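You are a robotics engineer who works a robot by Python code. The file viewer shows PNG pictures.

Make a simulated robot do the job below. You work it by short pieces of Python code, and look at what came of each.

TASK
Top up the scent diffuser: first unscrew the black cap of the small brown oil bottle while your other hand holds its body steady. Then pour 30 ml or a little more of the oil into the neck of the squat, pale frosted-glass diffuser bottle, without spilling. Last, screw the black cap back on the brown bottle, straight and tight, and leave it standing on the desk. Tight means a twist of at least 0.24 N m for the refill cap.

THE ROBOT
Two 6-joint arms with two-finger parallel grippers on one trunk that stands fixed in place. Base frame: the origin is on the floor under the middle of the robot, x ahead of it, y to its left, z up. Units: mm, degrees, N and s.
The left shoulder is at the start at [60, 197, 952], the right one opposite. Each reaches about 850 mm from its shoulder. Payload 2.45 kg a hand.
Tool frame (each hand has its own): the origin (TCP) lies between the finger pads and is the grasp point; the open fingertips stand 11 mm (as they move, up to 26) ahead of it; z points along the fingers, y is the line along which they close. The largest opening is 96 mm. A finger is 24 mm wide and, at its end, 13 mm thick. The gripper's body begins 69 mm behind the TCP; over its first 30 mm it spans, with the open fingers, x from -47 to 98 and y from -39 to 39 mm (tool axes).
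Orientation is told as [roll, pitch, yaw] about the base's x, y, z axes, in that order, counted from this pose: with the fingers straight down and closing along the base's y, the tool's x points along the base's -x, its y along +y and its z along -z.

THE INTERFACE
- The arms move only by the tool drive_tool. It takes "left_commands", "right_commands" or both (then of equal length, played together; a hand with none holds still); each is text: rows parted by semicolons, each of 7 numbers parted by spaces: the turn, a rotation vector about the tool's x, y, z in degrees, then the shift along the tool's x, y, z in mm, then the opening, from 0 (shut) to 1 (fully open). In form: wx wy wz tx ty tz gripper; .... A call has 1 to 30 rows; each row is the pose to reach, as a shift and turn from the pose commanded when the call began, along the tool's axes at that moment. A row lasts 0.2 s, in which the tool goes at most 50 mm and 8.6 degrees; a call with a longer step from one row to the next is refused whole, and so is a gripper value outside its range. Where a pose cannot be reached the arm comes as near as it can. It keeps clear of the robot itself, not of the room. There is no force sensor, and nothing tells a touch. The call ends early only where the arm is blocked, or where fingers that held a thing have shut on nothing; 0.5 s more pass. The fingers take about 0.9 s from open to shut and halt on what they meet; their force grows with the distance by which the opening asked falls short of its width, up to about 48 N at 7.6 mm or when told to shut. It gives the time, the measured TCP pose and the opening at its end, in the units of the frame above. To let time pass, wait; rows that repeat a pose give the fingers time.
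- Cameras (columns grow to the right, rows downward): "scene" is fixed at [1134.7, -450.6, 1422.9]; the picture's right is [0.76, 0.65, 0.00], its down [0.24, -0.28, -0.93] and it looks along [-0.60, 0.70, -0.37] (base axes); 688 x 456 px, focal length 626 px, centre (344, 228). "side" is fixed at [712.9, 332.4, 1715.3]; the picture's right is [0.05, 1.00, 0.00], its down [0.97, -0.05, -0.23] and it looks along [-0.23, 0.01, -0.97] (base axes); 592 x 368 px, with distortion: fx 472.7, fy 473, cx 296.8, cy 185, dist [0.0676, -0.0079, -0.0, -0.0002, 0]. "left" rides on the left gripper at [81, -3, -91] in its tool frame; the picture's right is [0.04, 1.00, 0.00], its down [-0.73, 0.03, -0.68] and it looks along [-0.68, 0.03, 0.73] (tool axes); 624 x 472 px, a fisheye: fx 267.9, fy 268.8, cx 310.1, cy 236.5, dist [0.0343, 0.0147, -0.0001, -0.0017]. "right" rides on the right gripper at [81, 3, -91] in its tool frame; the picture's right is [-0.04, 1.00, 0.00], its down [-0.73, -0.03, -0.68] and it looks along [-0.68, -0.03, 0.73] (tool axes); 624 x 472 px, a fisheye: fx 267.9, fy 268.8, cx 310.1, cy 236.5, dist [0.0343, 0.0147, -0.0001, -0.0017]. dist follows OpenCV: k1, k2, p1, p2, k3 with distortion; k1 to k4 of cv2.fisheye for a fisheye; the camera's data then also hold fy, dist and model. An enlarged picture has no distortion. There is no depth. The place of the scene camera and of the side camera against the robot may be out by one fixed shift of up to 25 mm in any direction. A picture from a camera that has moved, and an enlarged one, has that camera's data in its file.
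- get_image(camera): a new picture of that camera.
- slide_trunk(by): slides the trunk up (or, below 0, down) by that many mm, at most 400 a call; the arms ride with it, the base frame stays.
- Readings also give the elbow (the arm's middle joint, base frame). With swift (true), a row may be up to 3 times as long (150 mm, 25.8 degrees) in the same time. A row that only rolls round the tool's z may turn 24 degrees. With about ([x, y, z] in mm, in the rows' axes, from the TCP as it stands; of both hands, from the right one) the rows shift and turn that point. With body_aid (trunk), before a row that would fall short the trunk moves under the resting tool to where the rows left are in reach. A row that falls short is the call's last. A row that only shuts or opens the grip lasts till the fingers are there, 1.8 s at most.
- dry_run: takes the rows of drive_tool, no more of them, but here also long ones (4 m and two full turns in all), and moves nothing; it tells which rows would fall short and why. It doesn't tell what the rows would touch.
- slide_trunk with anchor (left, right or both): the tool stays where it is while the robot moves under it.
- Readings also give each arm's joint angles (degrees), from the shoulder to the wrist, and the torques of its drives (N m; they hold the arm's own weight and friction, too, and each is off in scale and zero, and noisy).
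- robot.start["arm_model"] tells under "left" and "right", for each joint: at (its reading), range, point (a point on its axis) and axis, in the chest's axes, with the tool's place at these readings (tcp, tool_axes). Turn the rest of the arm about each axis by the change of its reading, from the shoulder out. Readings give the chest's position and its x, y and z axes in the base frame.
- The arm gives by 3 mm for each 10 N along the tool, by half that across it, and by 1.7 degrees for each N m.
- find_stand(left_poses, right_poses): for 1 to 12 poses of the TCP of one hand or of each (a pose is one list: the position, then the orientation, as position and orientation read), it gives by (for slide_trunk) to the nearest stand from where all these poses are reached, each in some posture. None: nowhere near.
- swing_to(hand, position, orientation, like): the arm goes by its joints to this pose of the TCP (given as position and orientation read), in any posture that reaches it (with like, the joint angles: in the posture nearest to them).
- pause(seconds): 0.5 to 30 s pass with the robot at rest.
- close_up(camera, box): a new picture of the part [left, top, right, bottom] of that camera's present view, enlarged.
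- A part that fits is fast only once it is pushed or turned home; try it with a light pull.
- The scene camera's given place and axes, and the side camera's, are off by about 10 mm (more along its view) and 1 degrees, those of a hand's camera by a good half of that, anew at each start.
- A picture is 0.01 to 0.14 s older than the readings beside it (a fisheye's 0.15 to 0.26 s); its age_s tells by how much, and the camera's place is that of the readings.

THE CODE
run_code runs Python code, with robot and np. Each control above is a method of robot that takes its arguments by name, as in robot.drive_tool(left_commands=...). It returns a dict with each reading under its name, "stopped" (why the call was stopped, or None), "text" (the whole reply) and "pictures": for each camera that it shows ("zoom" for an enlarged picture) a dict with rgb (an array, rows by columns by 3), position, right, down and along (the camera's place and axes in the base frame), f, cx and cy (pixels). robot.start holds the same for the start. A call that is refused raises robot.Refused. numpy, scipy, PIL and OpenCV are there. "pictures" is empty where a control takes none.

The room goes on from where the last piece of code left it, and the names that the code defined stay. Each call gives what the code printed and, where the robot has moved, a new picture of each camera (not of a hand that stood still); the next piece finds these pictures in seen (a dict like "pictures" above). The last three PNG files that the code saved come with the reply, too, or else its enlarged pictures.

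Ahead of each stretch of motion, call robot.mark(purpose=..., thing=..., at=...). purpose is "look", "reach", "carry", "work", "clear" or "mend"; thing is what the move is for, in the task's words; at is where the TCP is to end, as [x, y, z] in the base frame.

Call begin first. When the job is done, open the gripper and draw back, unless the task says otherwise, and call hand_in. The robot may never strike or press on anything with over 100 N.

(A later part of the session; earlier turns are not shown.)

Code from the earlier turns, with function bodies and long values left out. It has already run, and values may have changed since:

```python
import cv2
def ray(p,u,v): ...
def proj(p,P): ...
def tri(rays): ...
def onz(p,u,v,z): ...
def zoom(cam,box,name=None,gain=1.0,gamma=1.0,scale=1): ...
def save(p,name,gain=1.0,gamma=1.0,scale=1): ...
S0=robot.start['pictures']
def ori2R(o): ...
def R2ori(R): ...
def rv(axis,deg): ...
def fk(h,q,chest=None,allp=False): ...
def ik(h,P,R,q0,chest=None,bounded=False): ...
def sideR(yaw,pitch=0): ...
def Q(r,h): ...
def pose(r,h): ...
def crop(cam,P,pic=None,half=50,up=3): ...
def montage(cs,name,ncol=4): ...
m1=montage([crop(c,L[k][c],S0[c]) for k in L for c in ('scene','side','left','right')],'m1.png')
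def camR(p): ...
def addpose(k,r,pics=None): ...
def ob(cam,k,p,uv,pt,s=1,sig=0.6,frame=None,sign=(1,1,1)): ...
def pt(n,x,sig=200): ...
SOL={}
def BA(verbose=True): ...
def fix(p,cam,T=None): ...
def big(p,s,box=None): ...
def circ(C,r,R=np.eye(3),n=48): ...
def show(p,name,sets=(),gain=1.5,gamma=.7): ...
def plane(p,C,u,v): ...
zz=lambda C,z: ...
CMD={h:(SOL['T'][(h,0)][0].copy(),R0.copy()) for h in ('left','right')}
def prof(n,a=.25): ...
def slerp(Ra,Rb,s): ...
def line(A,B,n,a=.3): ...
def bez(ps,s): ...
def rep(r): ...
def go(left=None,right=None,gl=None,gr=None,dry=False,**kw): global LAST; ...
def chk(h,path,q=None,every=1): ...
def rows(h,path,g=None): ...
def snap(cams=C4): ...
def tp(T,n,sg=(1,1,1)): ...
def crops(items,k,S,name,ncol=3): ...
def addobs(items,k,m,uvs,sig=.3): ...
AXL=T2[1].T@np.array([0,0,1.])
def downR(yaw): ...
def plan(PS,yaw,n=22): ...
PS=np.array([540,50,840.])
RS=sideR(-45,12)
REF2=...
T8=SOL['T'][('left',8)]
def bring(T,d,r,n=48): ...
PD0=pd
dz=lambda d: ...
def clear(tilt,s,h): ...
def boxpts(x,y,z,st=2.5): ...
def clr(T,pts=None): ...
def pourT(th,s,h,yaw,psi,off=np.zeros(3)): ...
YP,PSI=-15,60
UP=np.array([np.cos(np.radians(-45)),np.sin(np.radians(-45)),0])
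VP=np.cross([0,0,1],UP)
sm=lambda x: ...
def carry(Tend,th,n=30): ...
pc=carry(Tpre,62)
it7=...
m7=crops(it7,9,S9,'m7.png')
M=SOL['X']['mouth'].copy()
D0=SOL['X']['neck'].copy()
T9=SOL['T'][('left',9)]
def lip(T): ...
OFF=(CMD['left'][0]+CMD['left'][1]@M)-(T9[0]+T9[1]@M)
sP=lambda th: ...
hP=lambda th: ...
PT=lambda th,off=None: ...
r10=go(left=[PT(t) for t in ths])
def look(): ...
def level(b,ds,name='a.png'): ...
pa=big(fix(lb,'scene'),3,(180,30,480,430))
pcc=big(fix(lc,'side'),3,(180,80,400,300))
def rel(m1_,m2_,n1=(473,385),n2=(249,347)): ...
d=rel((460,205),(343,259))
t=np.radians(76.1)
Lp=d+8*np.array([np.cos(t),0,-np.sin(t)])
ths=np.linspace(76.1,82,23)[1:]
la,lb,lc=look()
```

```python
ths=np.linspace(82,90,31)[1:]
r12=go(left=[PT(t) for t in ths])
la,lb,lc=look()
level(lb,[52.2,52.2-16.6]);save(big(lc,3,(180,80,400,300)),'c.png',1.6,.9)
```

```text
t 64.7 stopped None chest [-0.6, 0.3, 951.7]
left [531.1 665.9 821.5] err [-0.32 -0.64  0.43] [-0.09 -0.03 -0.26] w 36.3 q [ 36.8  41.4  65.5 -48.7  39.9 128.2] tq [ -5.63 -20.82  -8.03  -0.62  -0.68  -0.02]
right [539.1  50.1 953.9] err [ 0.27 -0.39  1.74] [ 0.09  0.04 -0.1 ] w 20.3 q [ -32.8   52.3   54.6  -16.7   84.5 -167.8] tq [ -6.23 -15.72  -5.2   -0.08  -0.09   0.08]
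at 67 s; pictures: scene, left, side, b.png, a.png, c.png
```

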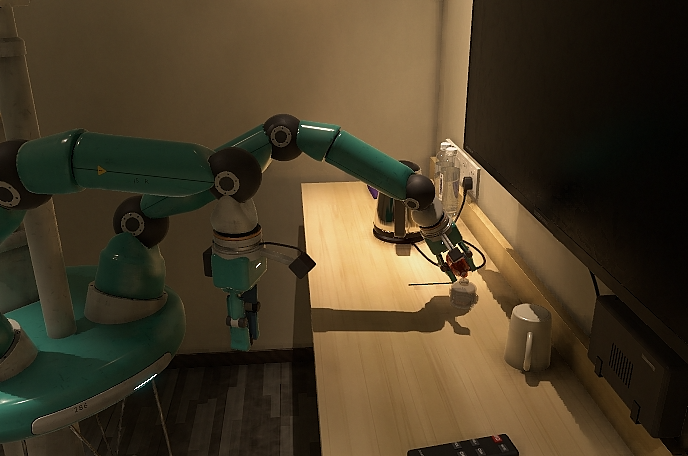

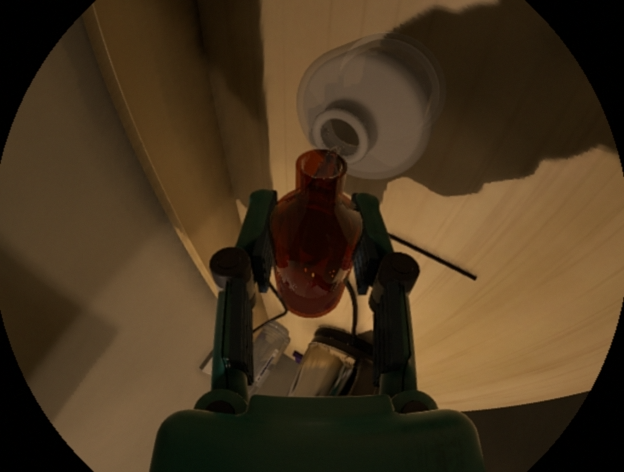

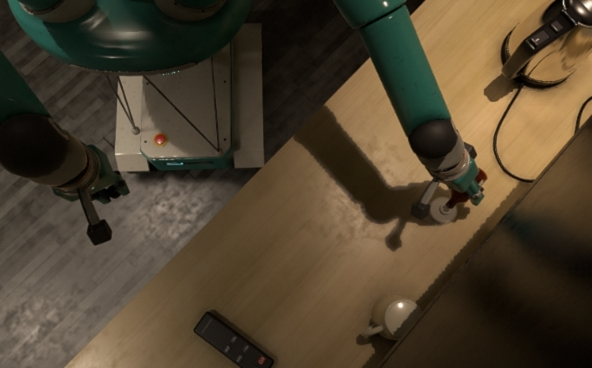

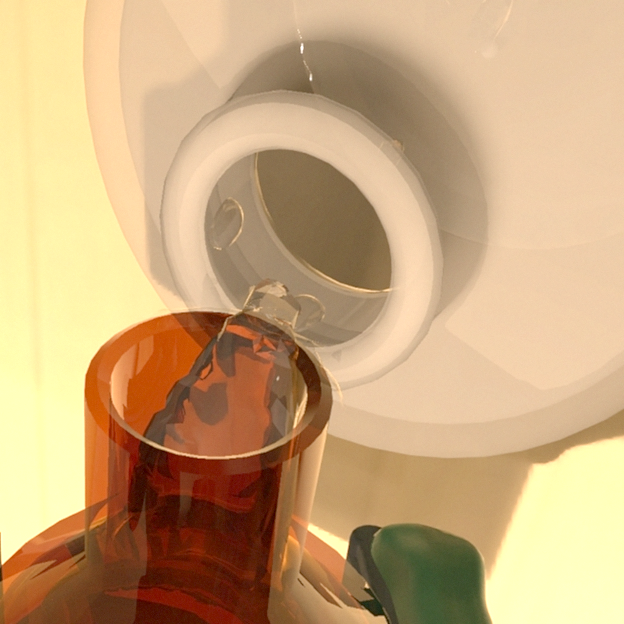

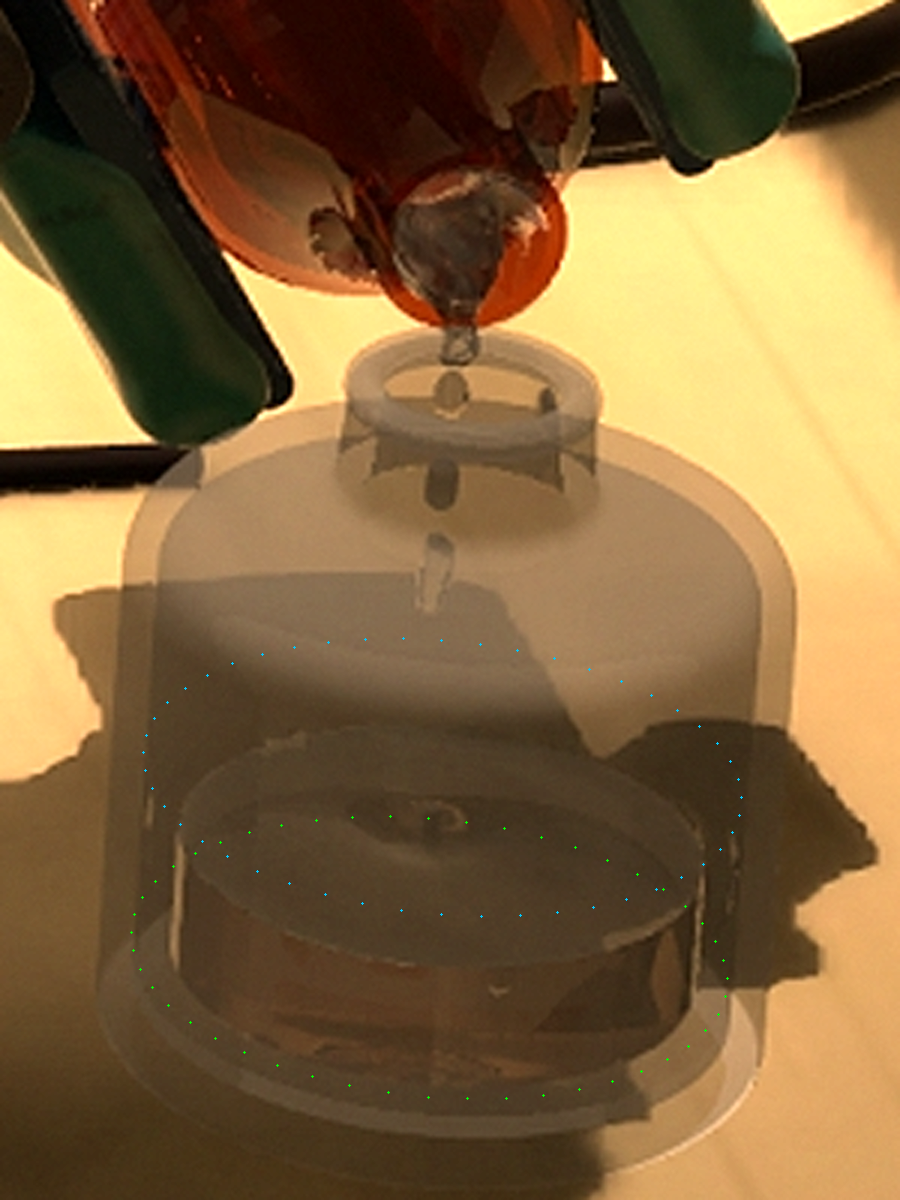

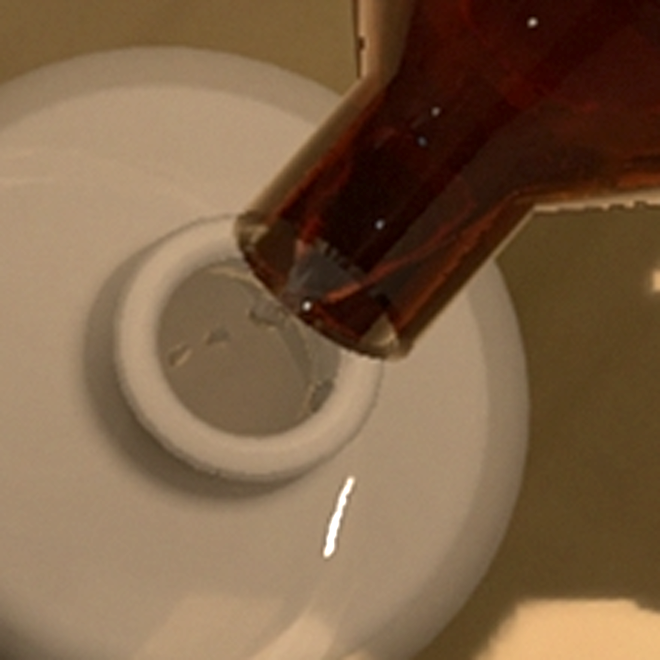

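```python
def enh(p,name,lo=1,hi=99,gam=1,sets=()):
    im=p['rgb'].astype(float);a,b=np.percentile(im,lo),np.percentile(im,hi)
    q=dict(p);q['rgb']=np.clip((im-a)/(b-a),0,1)*255;show(q,name,sets,1,gam)
zs=big(fix(zoom('scene',[435,245,490,314]),'scene'),3,(190,0,490,456));enh(zs,'a.png',1,80,.7)
zl=big(zoom('left',[280,20,460,200]),2);enh(zl,'b.png',20,99.5,1)
zl2=big(zoom('left',[240,140,400,330]),2);enh(zl2,'c.png',1,75,.6)
```

```text
at 73 s; pictures: a.png, b.png, c.png
```

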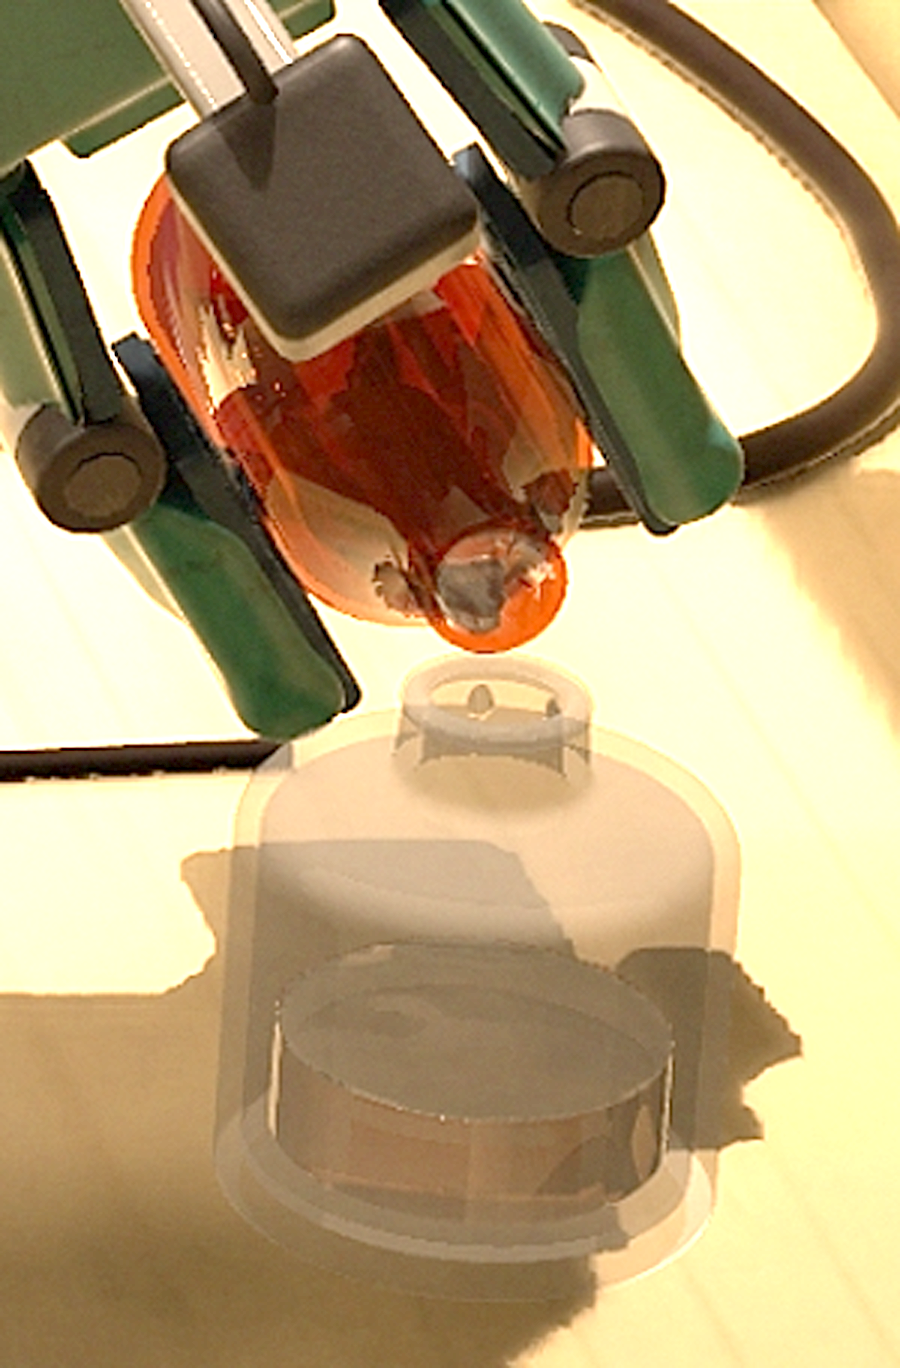

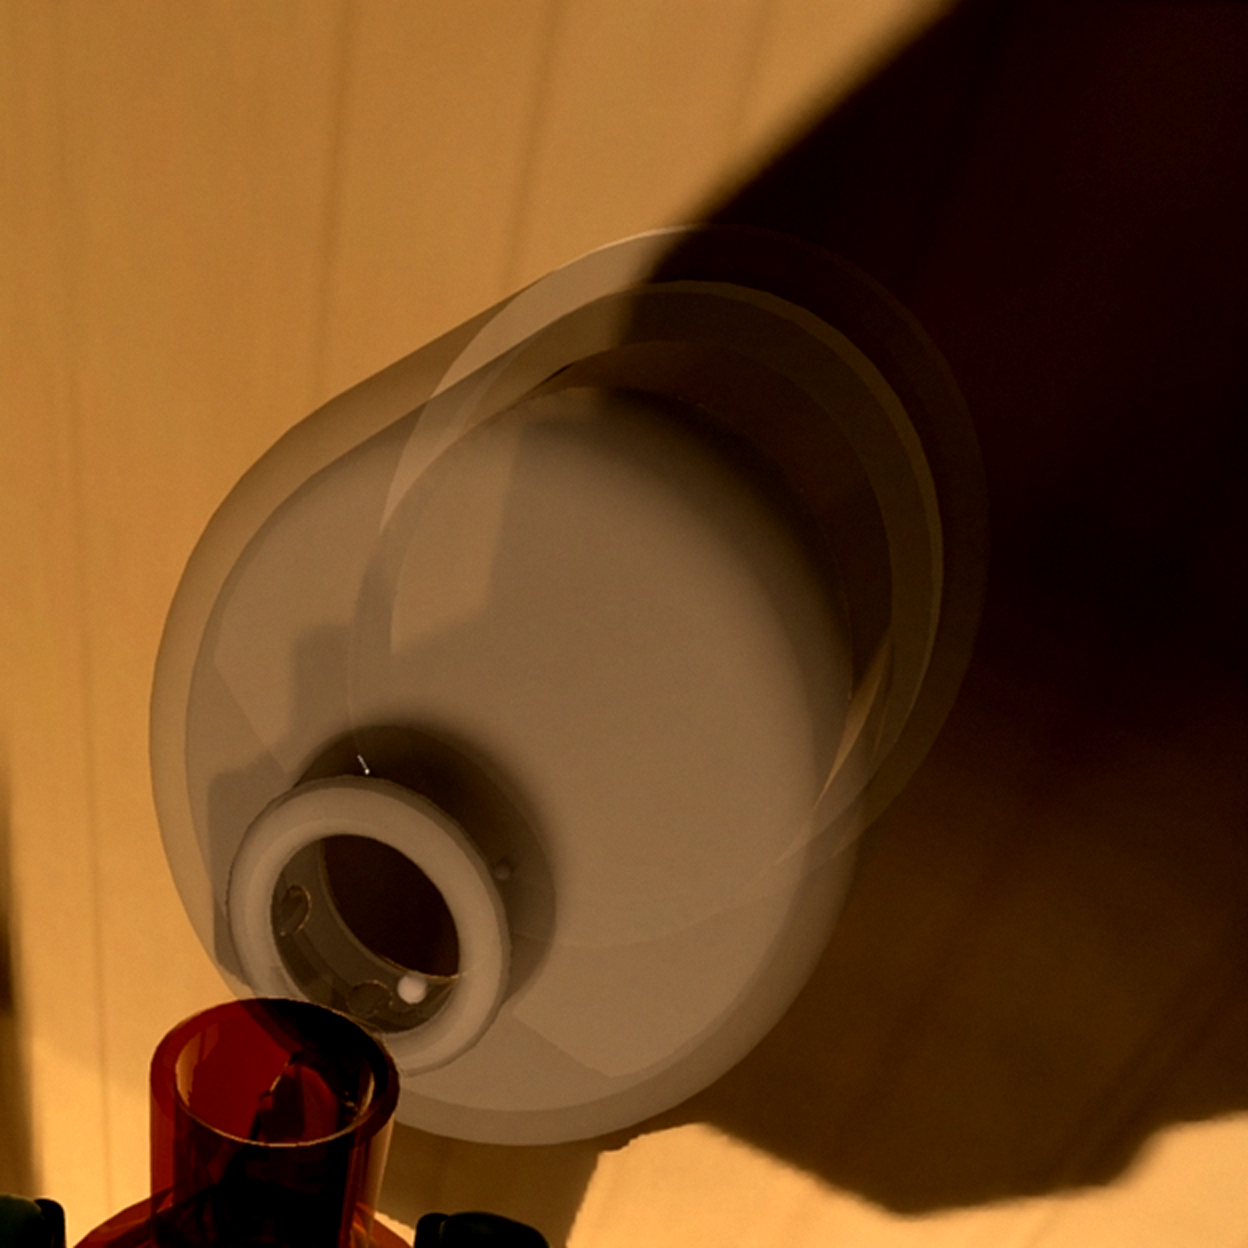

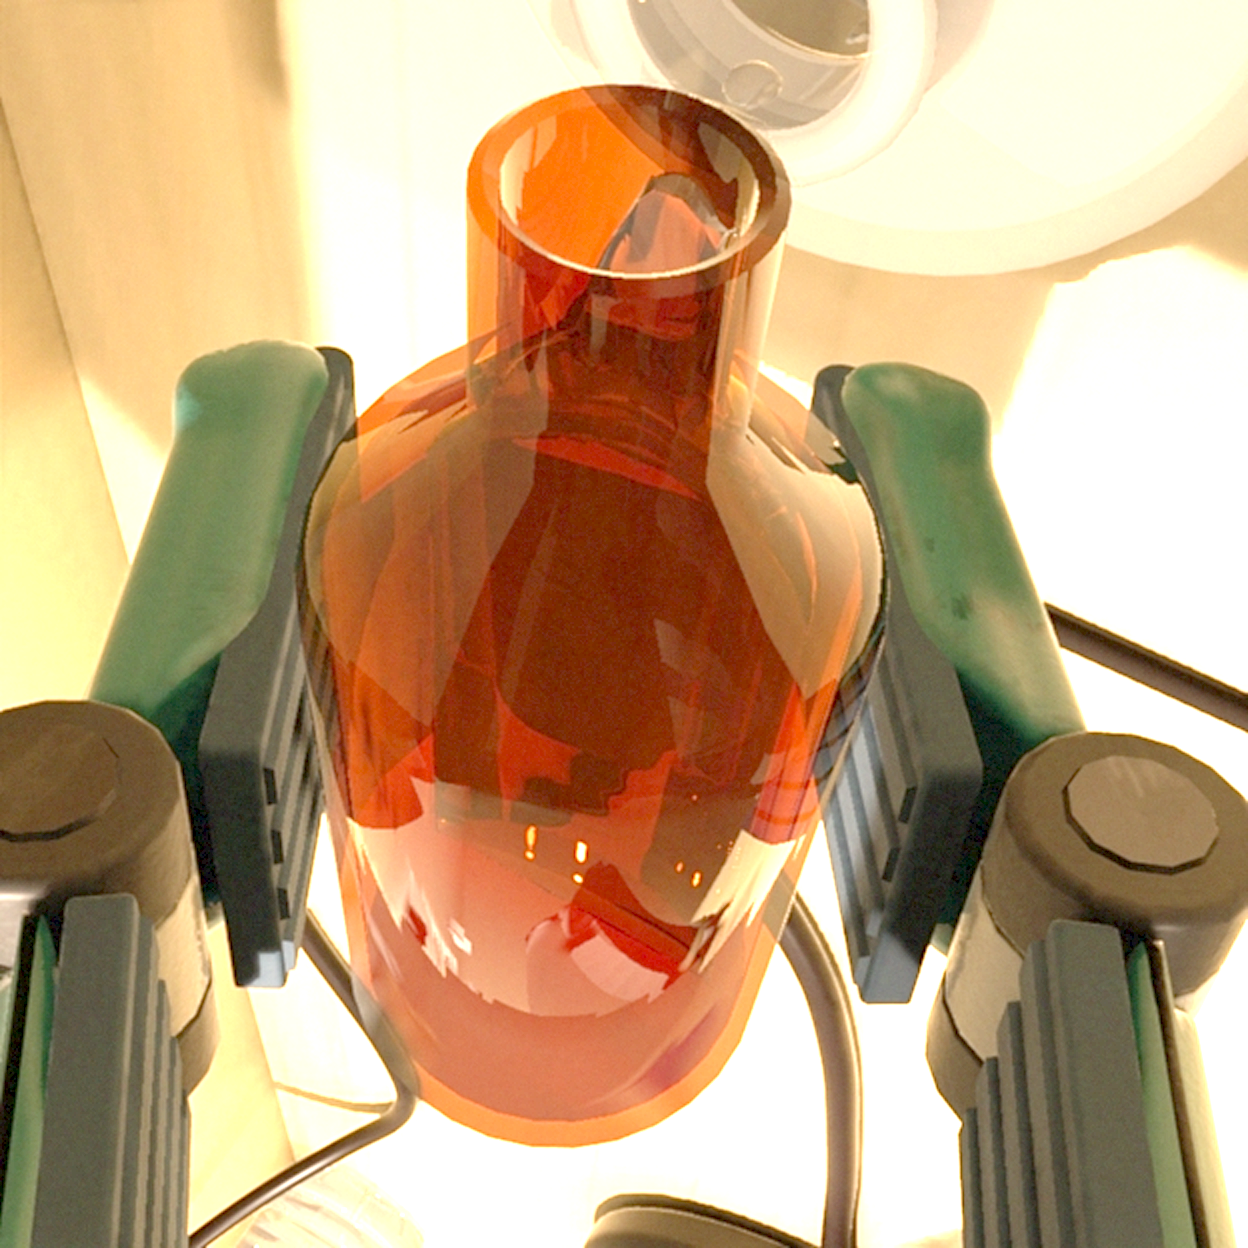

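```python
print('level now',D0[2]-plane(zs,D0,476,1031)[1])
sP=lambda th:np.interp(th,[62,65,68,71,90,93,105],[-15,-9,-5,-3.5,-3.1,-2,-1.5])
ths=np.linspace(90,96.5,26)[1:]
r13=go(left=[PT(t) for t in ths])
la,lb,lc=look()
level(lb,[52.2,52.2-16.6]);save(big(lc,3,(180,80,400,300)),'c.png',1.6,.9)
```

```text
level now 40.62959763102606
t 78.9 stopped None chest [-0.7, 0.3, 951.8]
left [530.7 663.3 826.6] err [-2.43 -1.52  0.82] [-0.27 -0.08 -0.19] w 36.3 q [ 34.5  42.4  64.9 -56.7  44.6 132.6] tq [ -5.26 -20.5   -8.07  -0.66  -0.52  -0.07]
right [539.1  50.1 953.9] err [ 0.27 -0.39  1.74] [ 0.09  0.04 -0.1 ] w 20.3 q [ -32.8   52.3   54.6  -16.7   84.5 -167.8] tq [ -6.11 -15.68  -5.18  -0.12  -0.07   0.07]
at 81 s; pictures: scene, left, side, b.png, a.png, c.png
```

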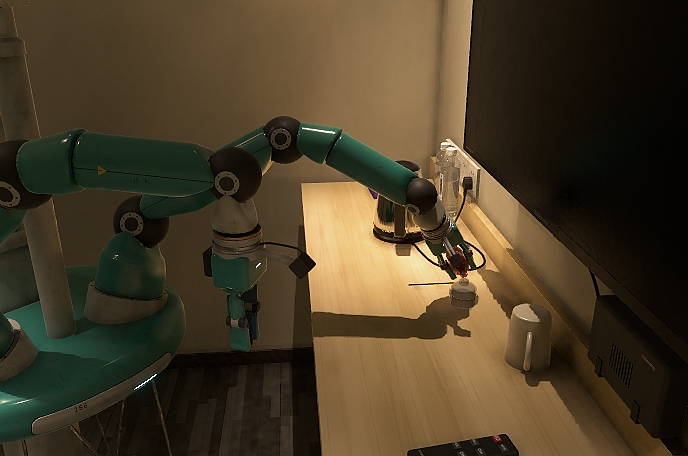

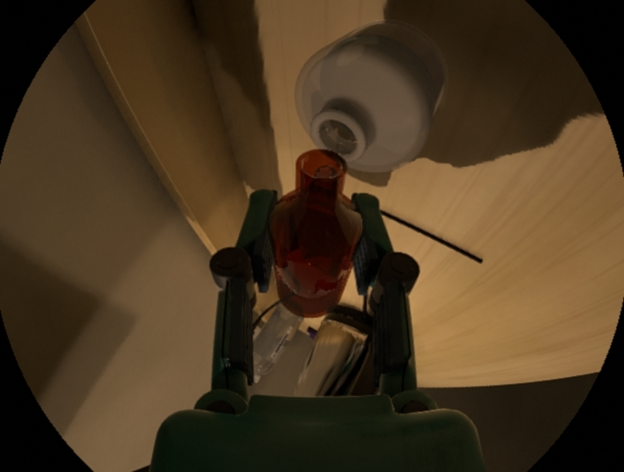

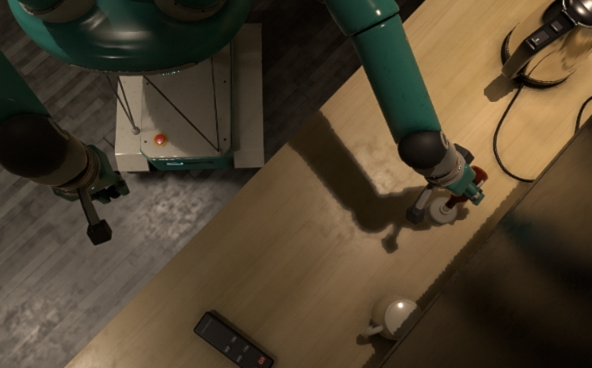

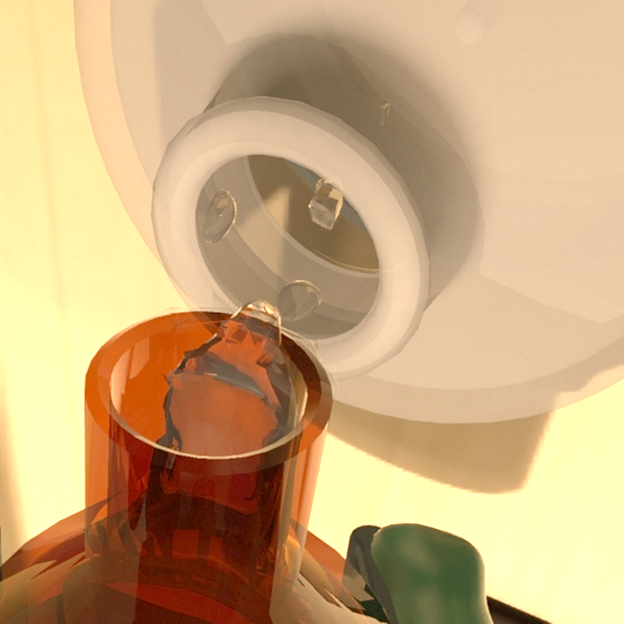

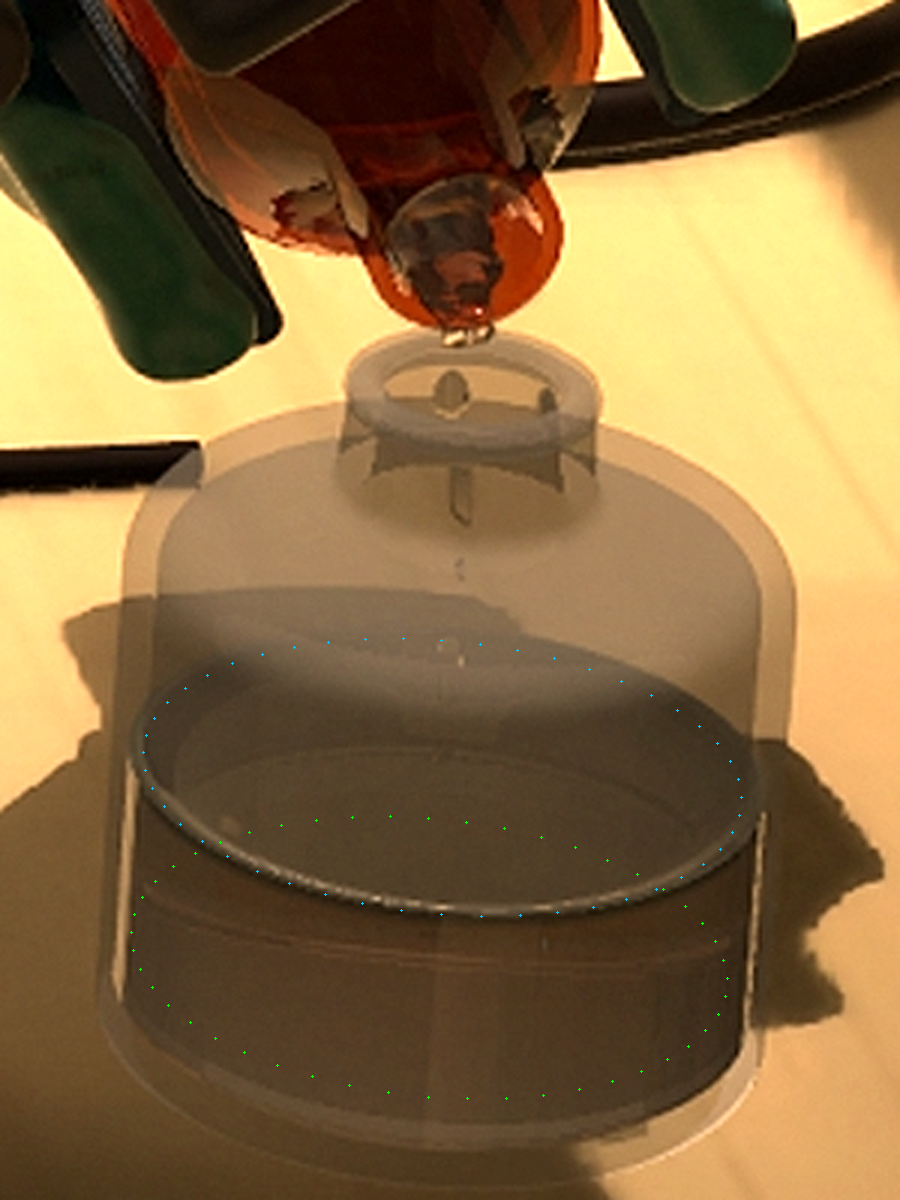

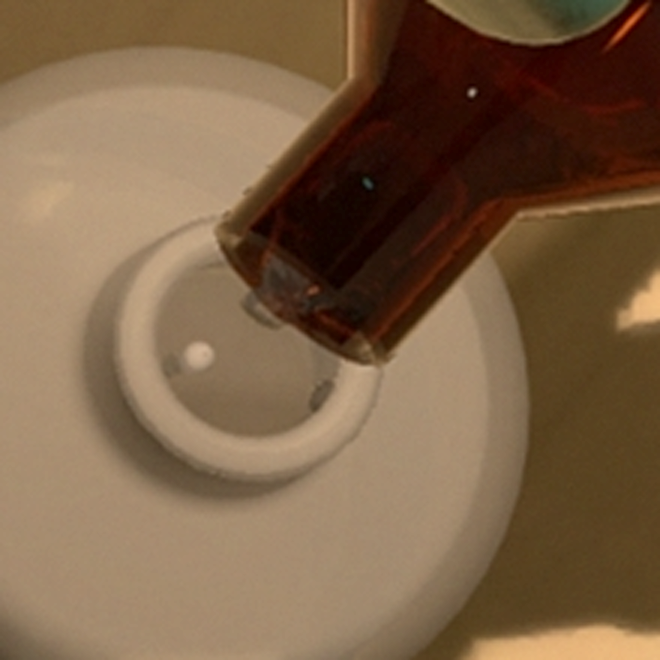

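```python
ths=np.linspace(96.5,98.7,10)[1:]
r14=go(left=[PT(t) for t in ths])
la,lb,lc=look();lb=zoom('scene',[440,262,490,314])
pv=level(lb,[52.2,52.2-16.6,52.2-19.3])
```

```text
t 83.2 stopped None chest [-0.7, 0.3, 951.8]
left [531.4 663.8 829.5] err [-2.17 -0.59  2.06] [-0.3  -0.04 -0.14] w 36.3 q [ 33.8  42.9  64.5 -59.   46.2 133.6] tq [ -5.33 -20.62  -7.96  -0.73  -0.45  -0.04]
right [539.1  50.1 953.9] err [ 0.27 -0.39  1.74] [ 0.09  0.04 -0.1 ] w 20.3 q [ -32.8   52.3   54.6  -16.7   84.5 -167.8] tq [ -6.28 -15.72  -5.36  -0.1   -0.09   0.1 ]
at 83 s; pictures: scene, side, b.png, a.png
```

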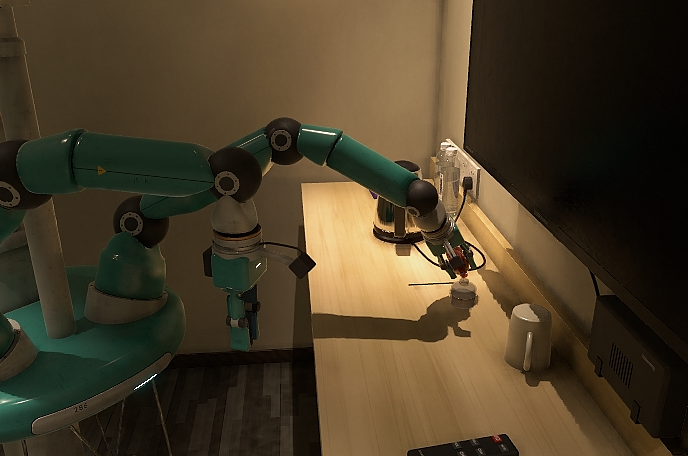

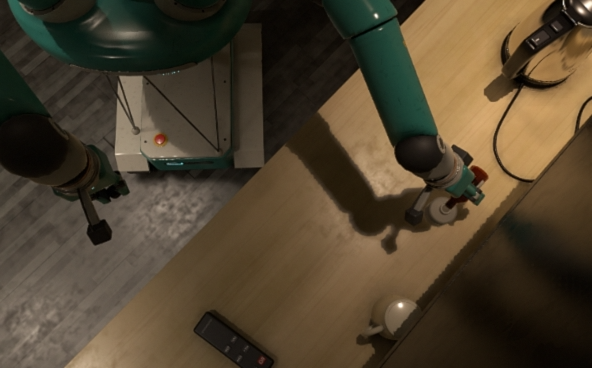

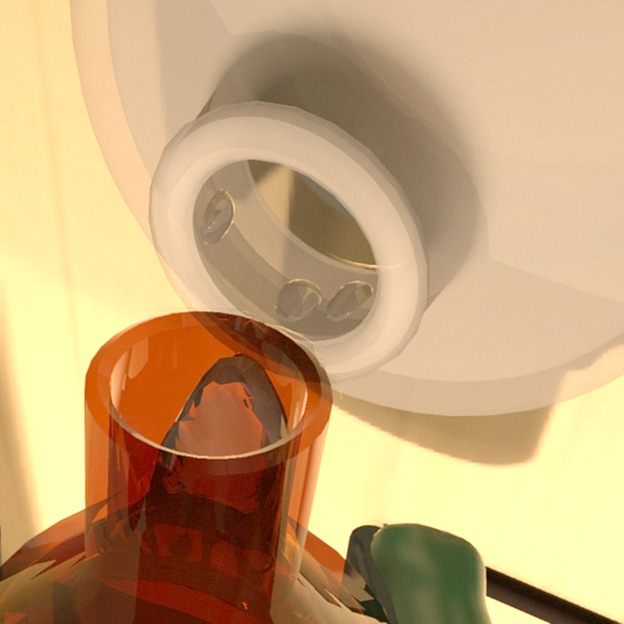

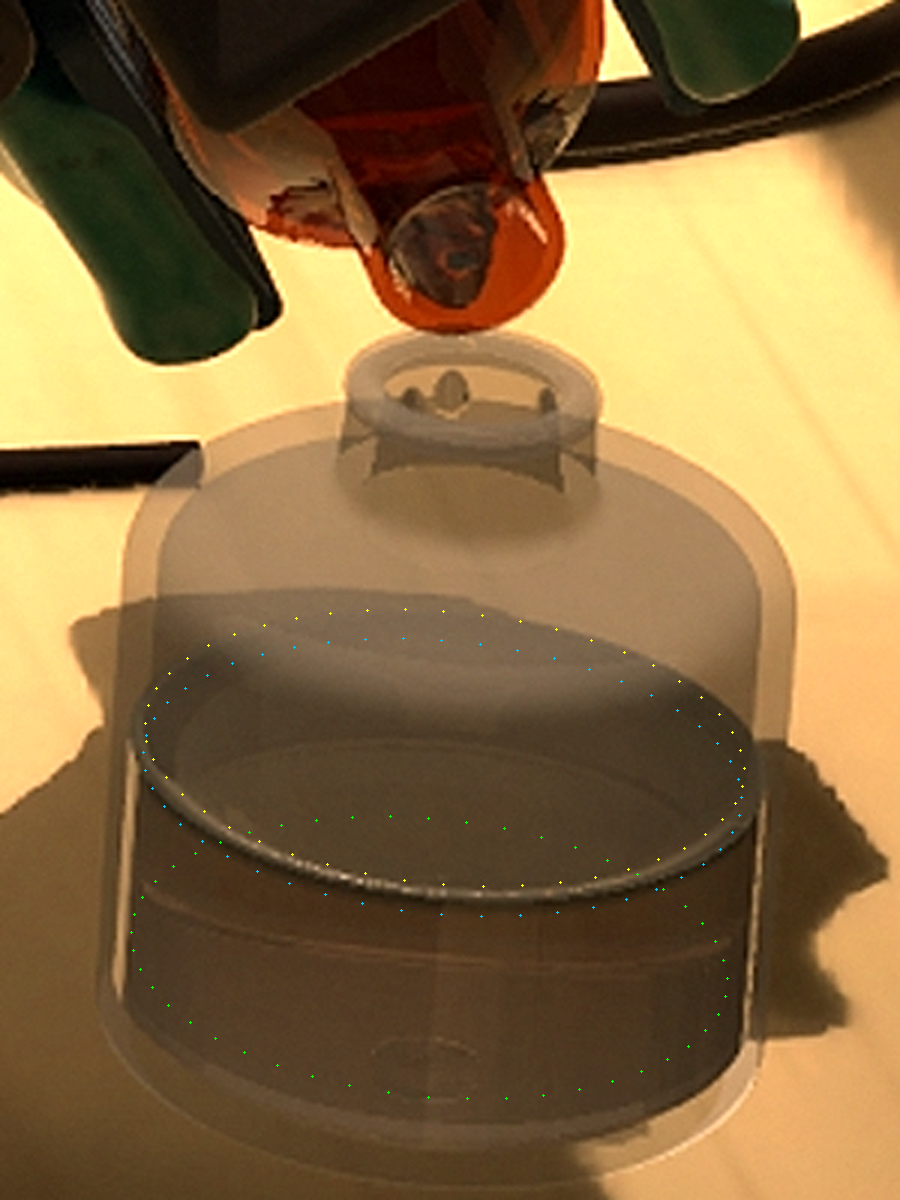

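```python
un=[PT(98.7+(62-98.7)*s) for s in np.cumsum([.5,1,1.3,1.3,1.3,1.2,1,.8,.7,.5])/9.6]
pback=pc[-3::-1]+[(PS,RS)]
print([clr((P-OFF,R))[0] for P,R in un+pback[:8]])
robot.mark(purpose='carry',thing='brown oil bottle',at=[float(x) for x in PS])
r=go(left=un);assert r['stopped'] is None
r15=go(left=pback)
S15=snap();addpose(15,r15,S15)
NOW=dict(scene=zoom('scene',[215,335,290,430]),left=zoom('left',[250,110,390,270]),right=zoom('right',[250,110,370,240]),side=zoom('side',[80,170,180,232]),left2=zoom('left',[200,0,440,200]))
def shift(a,b,box,m=25):
    x0,y0,x1,y1=box;A=cv2.cvtColor(a['rgb'],cv2.COLOR_RGB2GRAY);B=cv2.copyMakeBorder(cv2.cvtColor(b['rgb'],cv2.COLOR_RGB2GRAY),m,m,m,m,cv2.BORDER_REPLICATE)
    c=cv2.matchTemplate(B[y0:y1+2*m,x0:x1+2*m],A[y0:y1,x0:x1],cv2.TM_CCOEFF_NORMED);j,i=np.unravel_index(c.argmax(),c.shape);return int(i-m),int(j-m),round(float(c.max()),2)
print('scene',shift(REF2['scene'],NOW['scene'],(200,140,460,230)),'right',shift(REF2['right'],NOW['right'],(70,30,200,140)),'left',shift(REF2['left'],NOW['left'],(215,170,415,310)))
save(np.hstack([REF2['right']['rgb'],NOW['right']['rgb']]),'a.png',3,.55);save(np.hstack([REF2['left2']['rgb'],NOW['left2']['rgb']]),'b.png',3,.55)
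zd=zoom('scene',[430,262,500,322]);save(np.hstack([NOW['scene']['rgb'][:,170:520],zd['rgb'][:,170:520]]),'c.png',1.6,.75,2)
```

```text
[4.1, 3.9, 3.6, 3.5, 4.2, 4.0, 3.9, 4.4, 6.7, 9.0, 8.5, 9.0, 10.7, 14.6, 20.9, 27.8, 33.2, 36.1]
t 85.9 stopped None chest [-0.6, 0.4, 951.7]
left [523.  673.9 819.8] err [-1.09  0.03  0.54] [-0.19 -0.14  0.22] w 36.3 q [47.7 39.2 64.8  5.4 33.  89.1] tq [ -4.87 -20.54  -7.7    0.22  -0.96  -0.01]
right [539.2  50.2 953.8] err [ 0.37 -0.29  1.64] [ 0.09  0.04 -0.1 ] w 20.3 q [ -32.8   52.3   54.6  -16.7   84.5 -167.8] tq [ -6.2  -15.77  -5.21  -0.09  -0.05   0.07]
t 92.4 stopped None chest [-0.7, 0.2, 951.8]
left [539.6  49.  840.2] err [-0.4 -1.   0.2] [0.08 0.35 0.12] w 36.3 q [  4.5  42.9 129.6 132.9  59.   -9.5] tq [ -5.7  -14.71  -3.52  -0.31   1.27   0.  ]
right [539.1  50.1 953.9] err [ 0.27 -0.39  1.74] [ 0.09  0.04 -0.1 ] w 20.3 q [ -32.8   52.3   54.6  -16.7   84.5 -167.8] tq [ -6.21 -15.42  -5.31  -0.08  -0.07   0.08]
15 left reading [539.6  49.  840.2] from cam [539.98  50.51 840.94] [-0.    0.05  0.16]
15 right reading [539.1  50.1 953.9] from cam [539.86  50.37 953.04] [-0.05  0.01  0.02]
scene (-1, 2, 0.85) right (-2, -7, 0.94) left (0, -1, 0.98)
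at 92 s; pictures: scene, left, side, a.png, b.png, c.png
```

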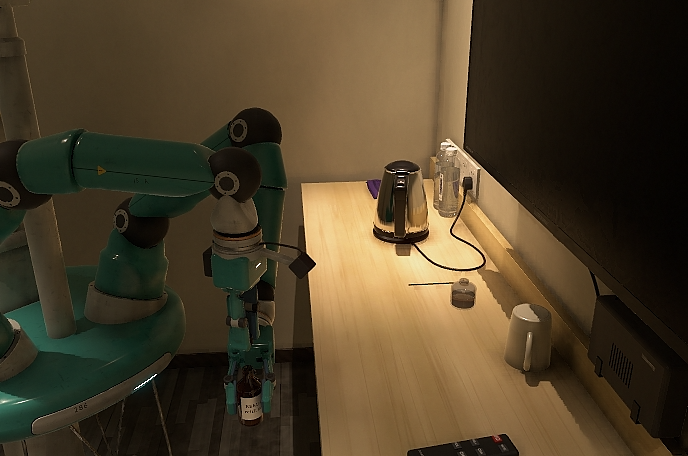

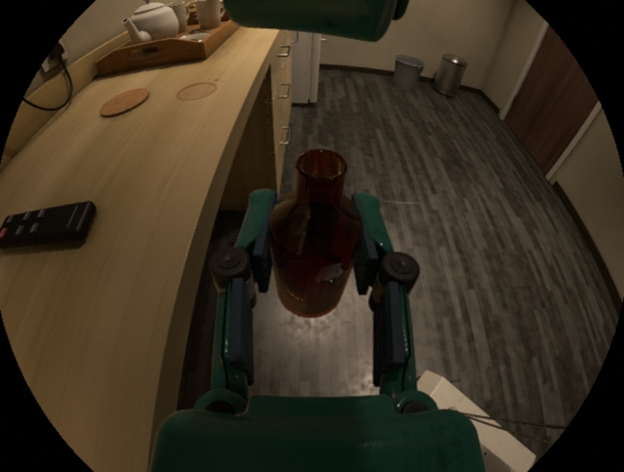

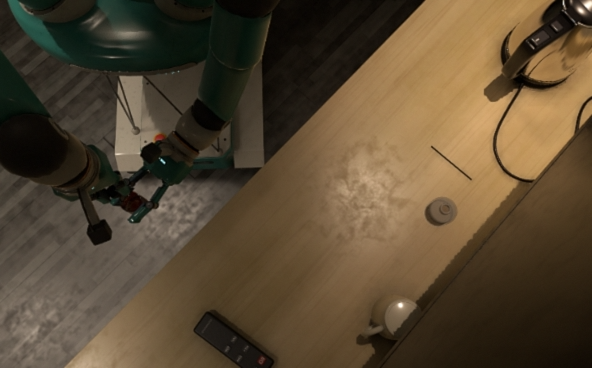

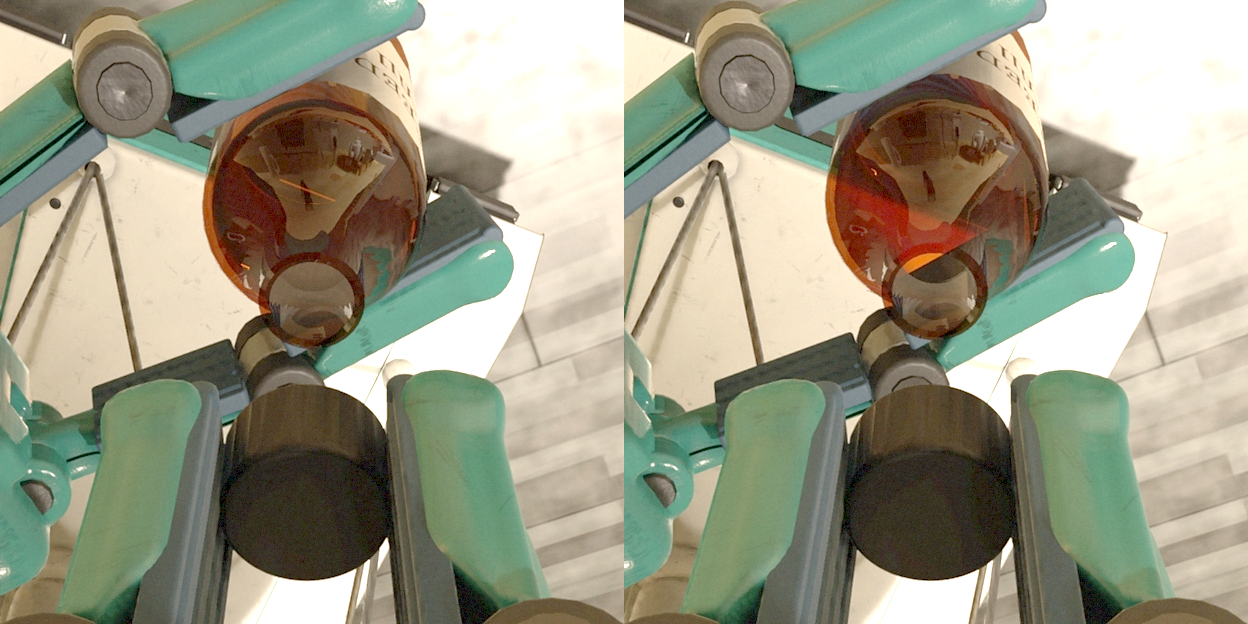

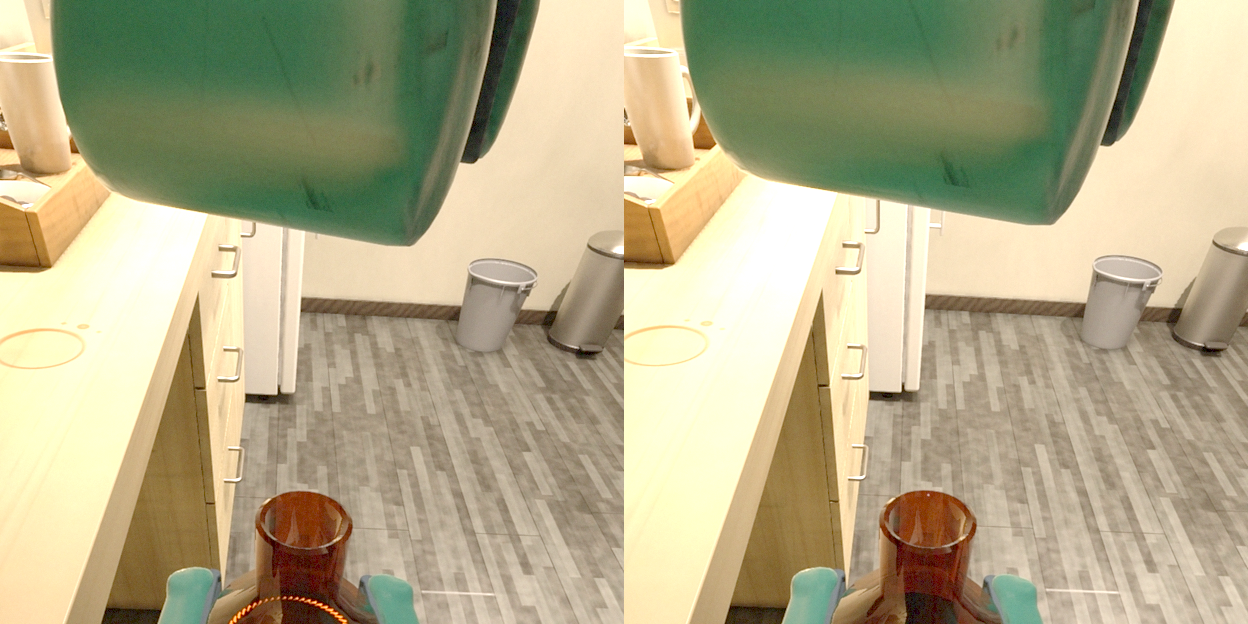

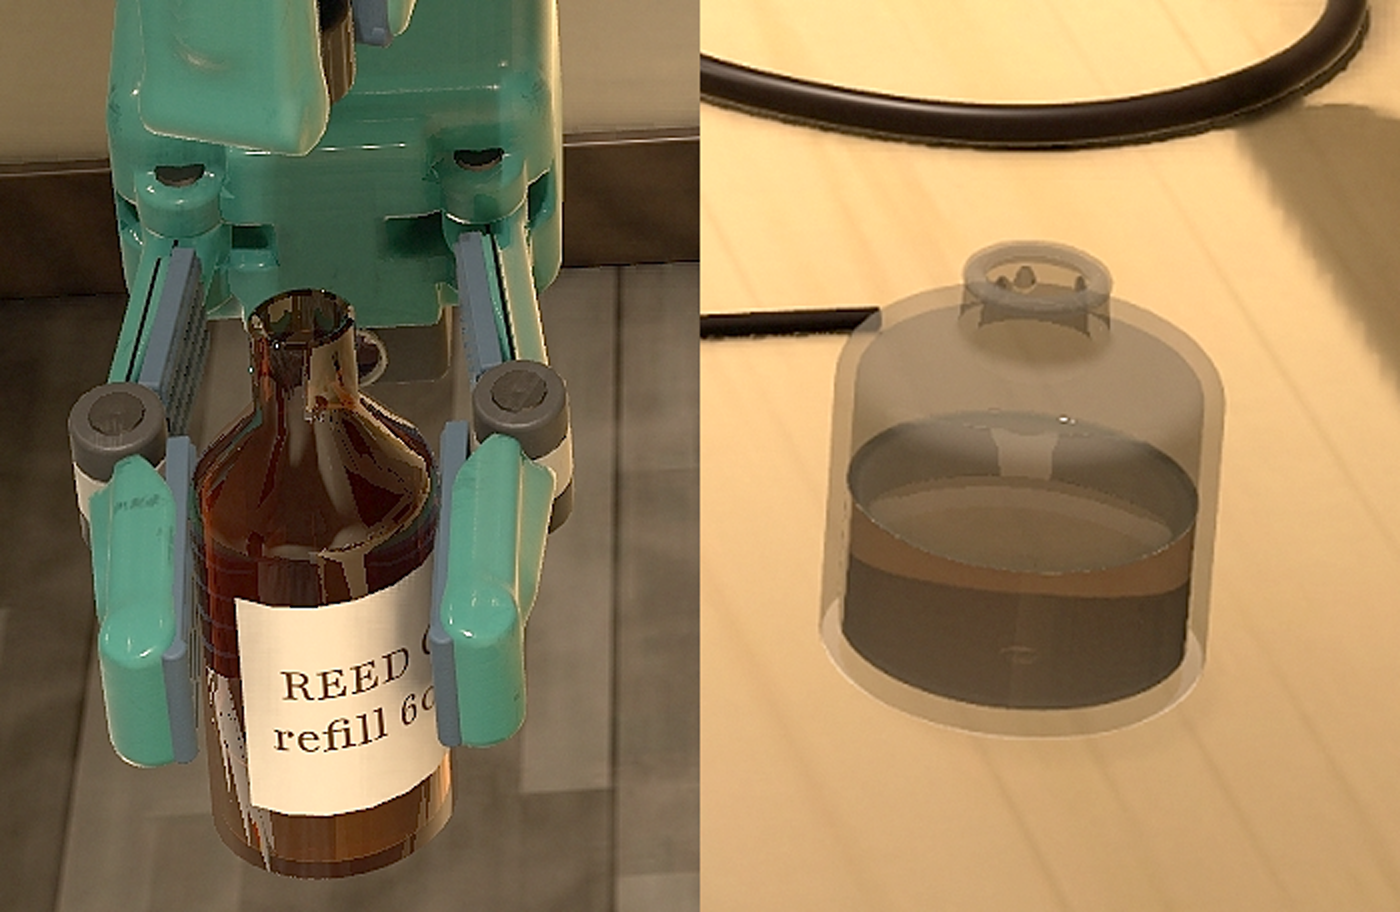

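```python
PD1=big(fix(zoom('scene',[440,268,490,318]),'scene'),3,(180,60,480,400))
save(np.hstack([PD0['rgb'][:,50:850],PD1['rgb'][:,50:850]]),'a.png',1.7,1)
TR8=SOL['T'][('right',8)]
def kn(ds,dr): return tri([ray(fix(REF2['scene'],'scene'),430.3+ds[0],192.8+ds[1]),ray(fix(REF2['right'],'right',TR8),123+dr[0],93+dr[1])])[0]
print('shift',kn((-1,2),(-2,-7))-kn((0,0),(0,0)),'side',shift(REF2['side'],NOW['side'],(280,130,470,300)))
pbb=big(fix(zoom('scene',[228,375,275,435]),'scene'),3,(220,100,480,456))
T15=(T8[0]+kn((-1,2),(-2,-7))-kn((0,0),(0,0)),T8[1])
show(pbb,'b.png',[bring(T15,86,17.3,16),bring(T15,76,17.3,16),bring(T15,66.4,17.3,16)],2.5,.7)
```

```text
shift [ 0.    0.26 -1.06] side (-2, 1, 0.99)
at 92 s; pictures: a.png, b.png
```

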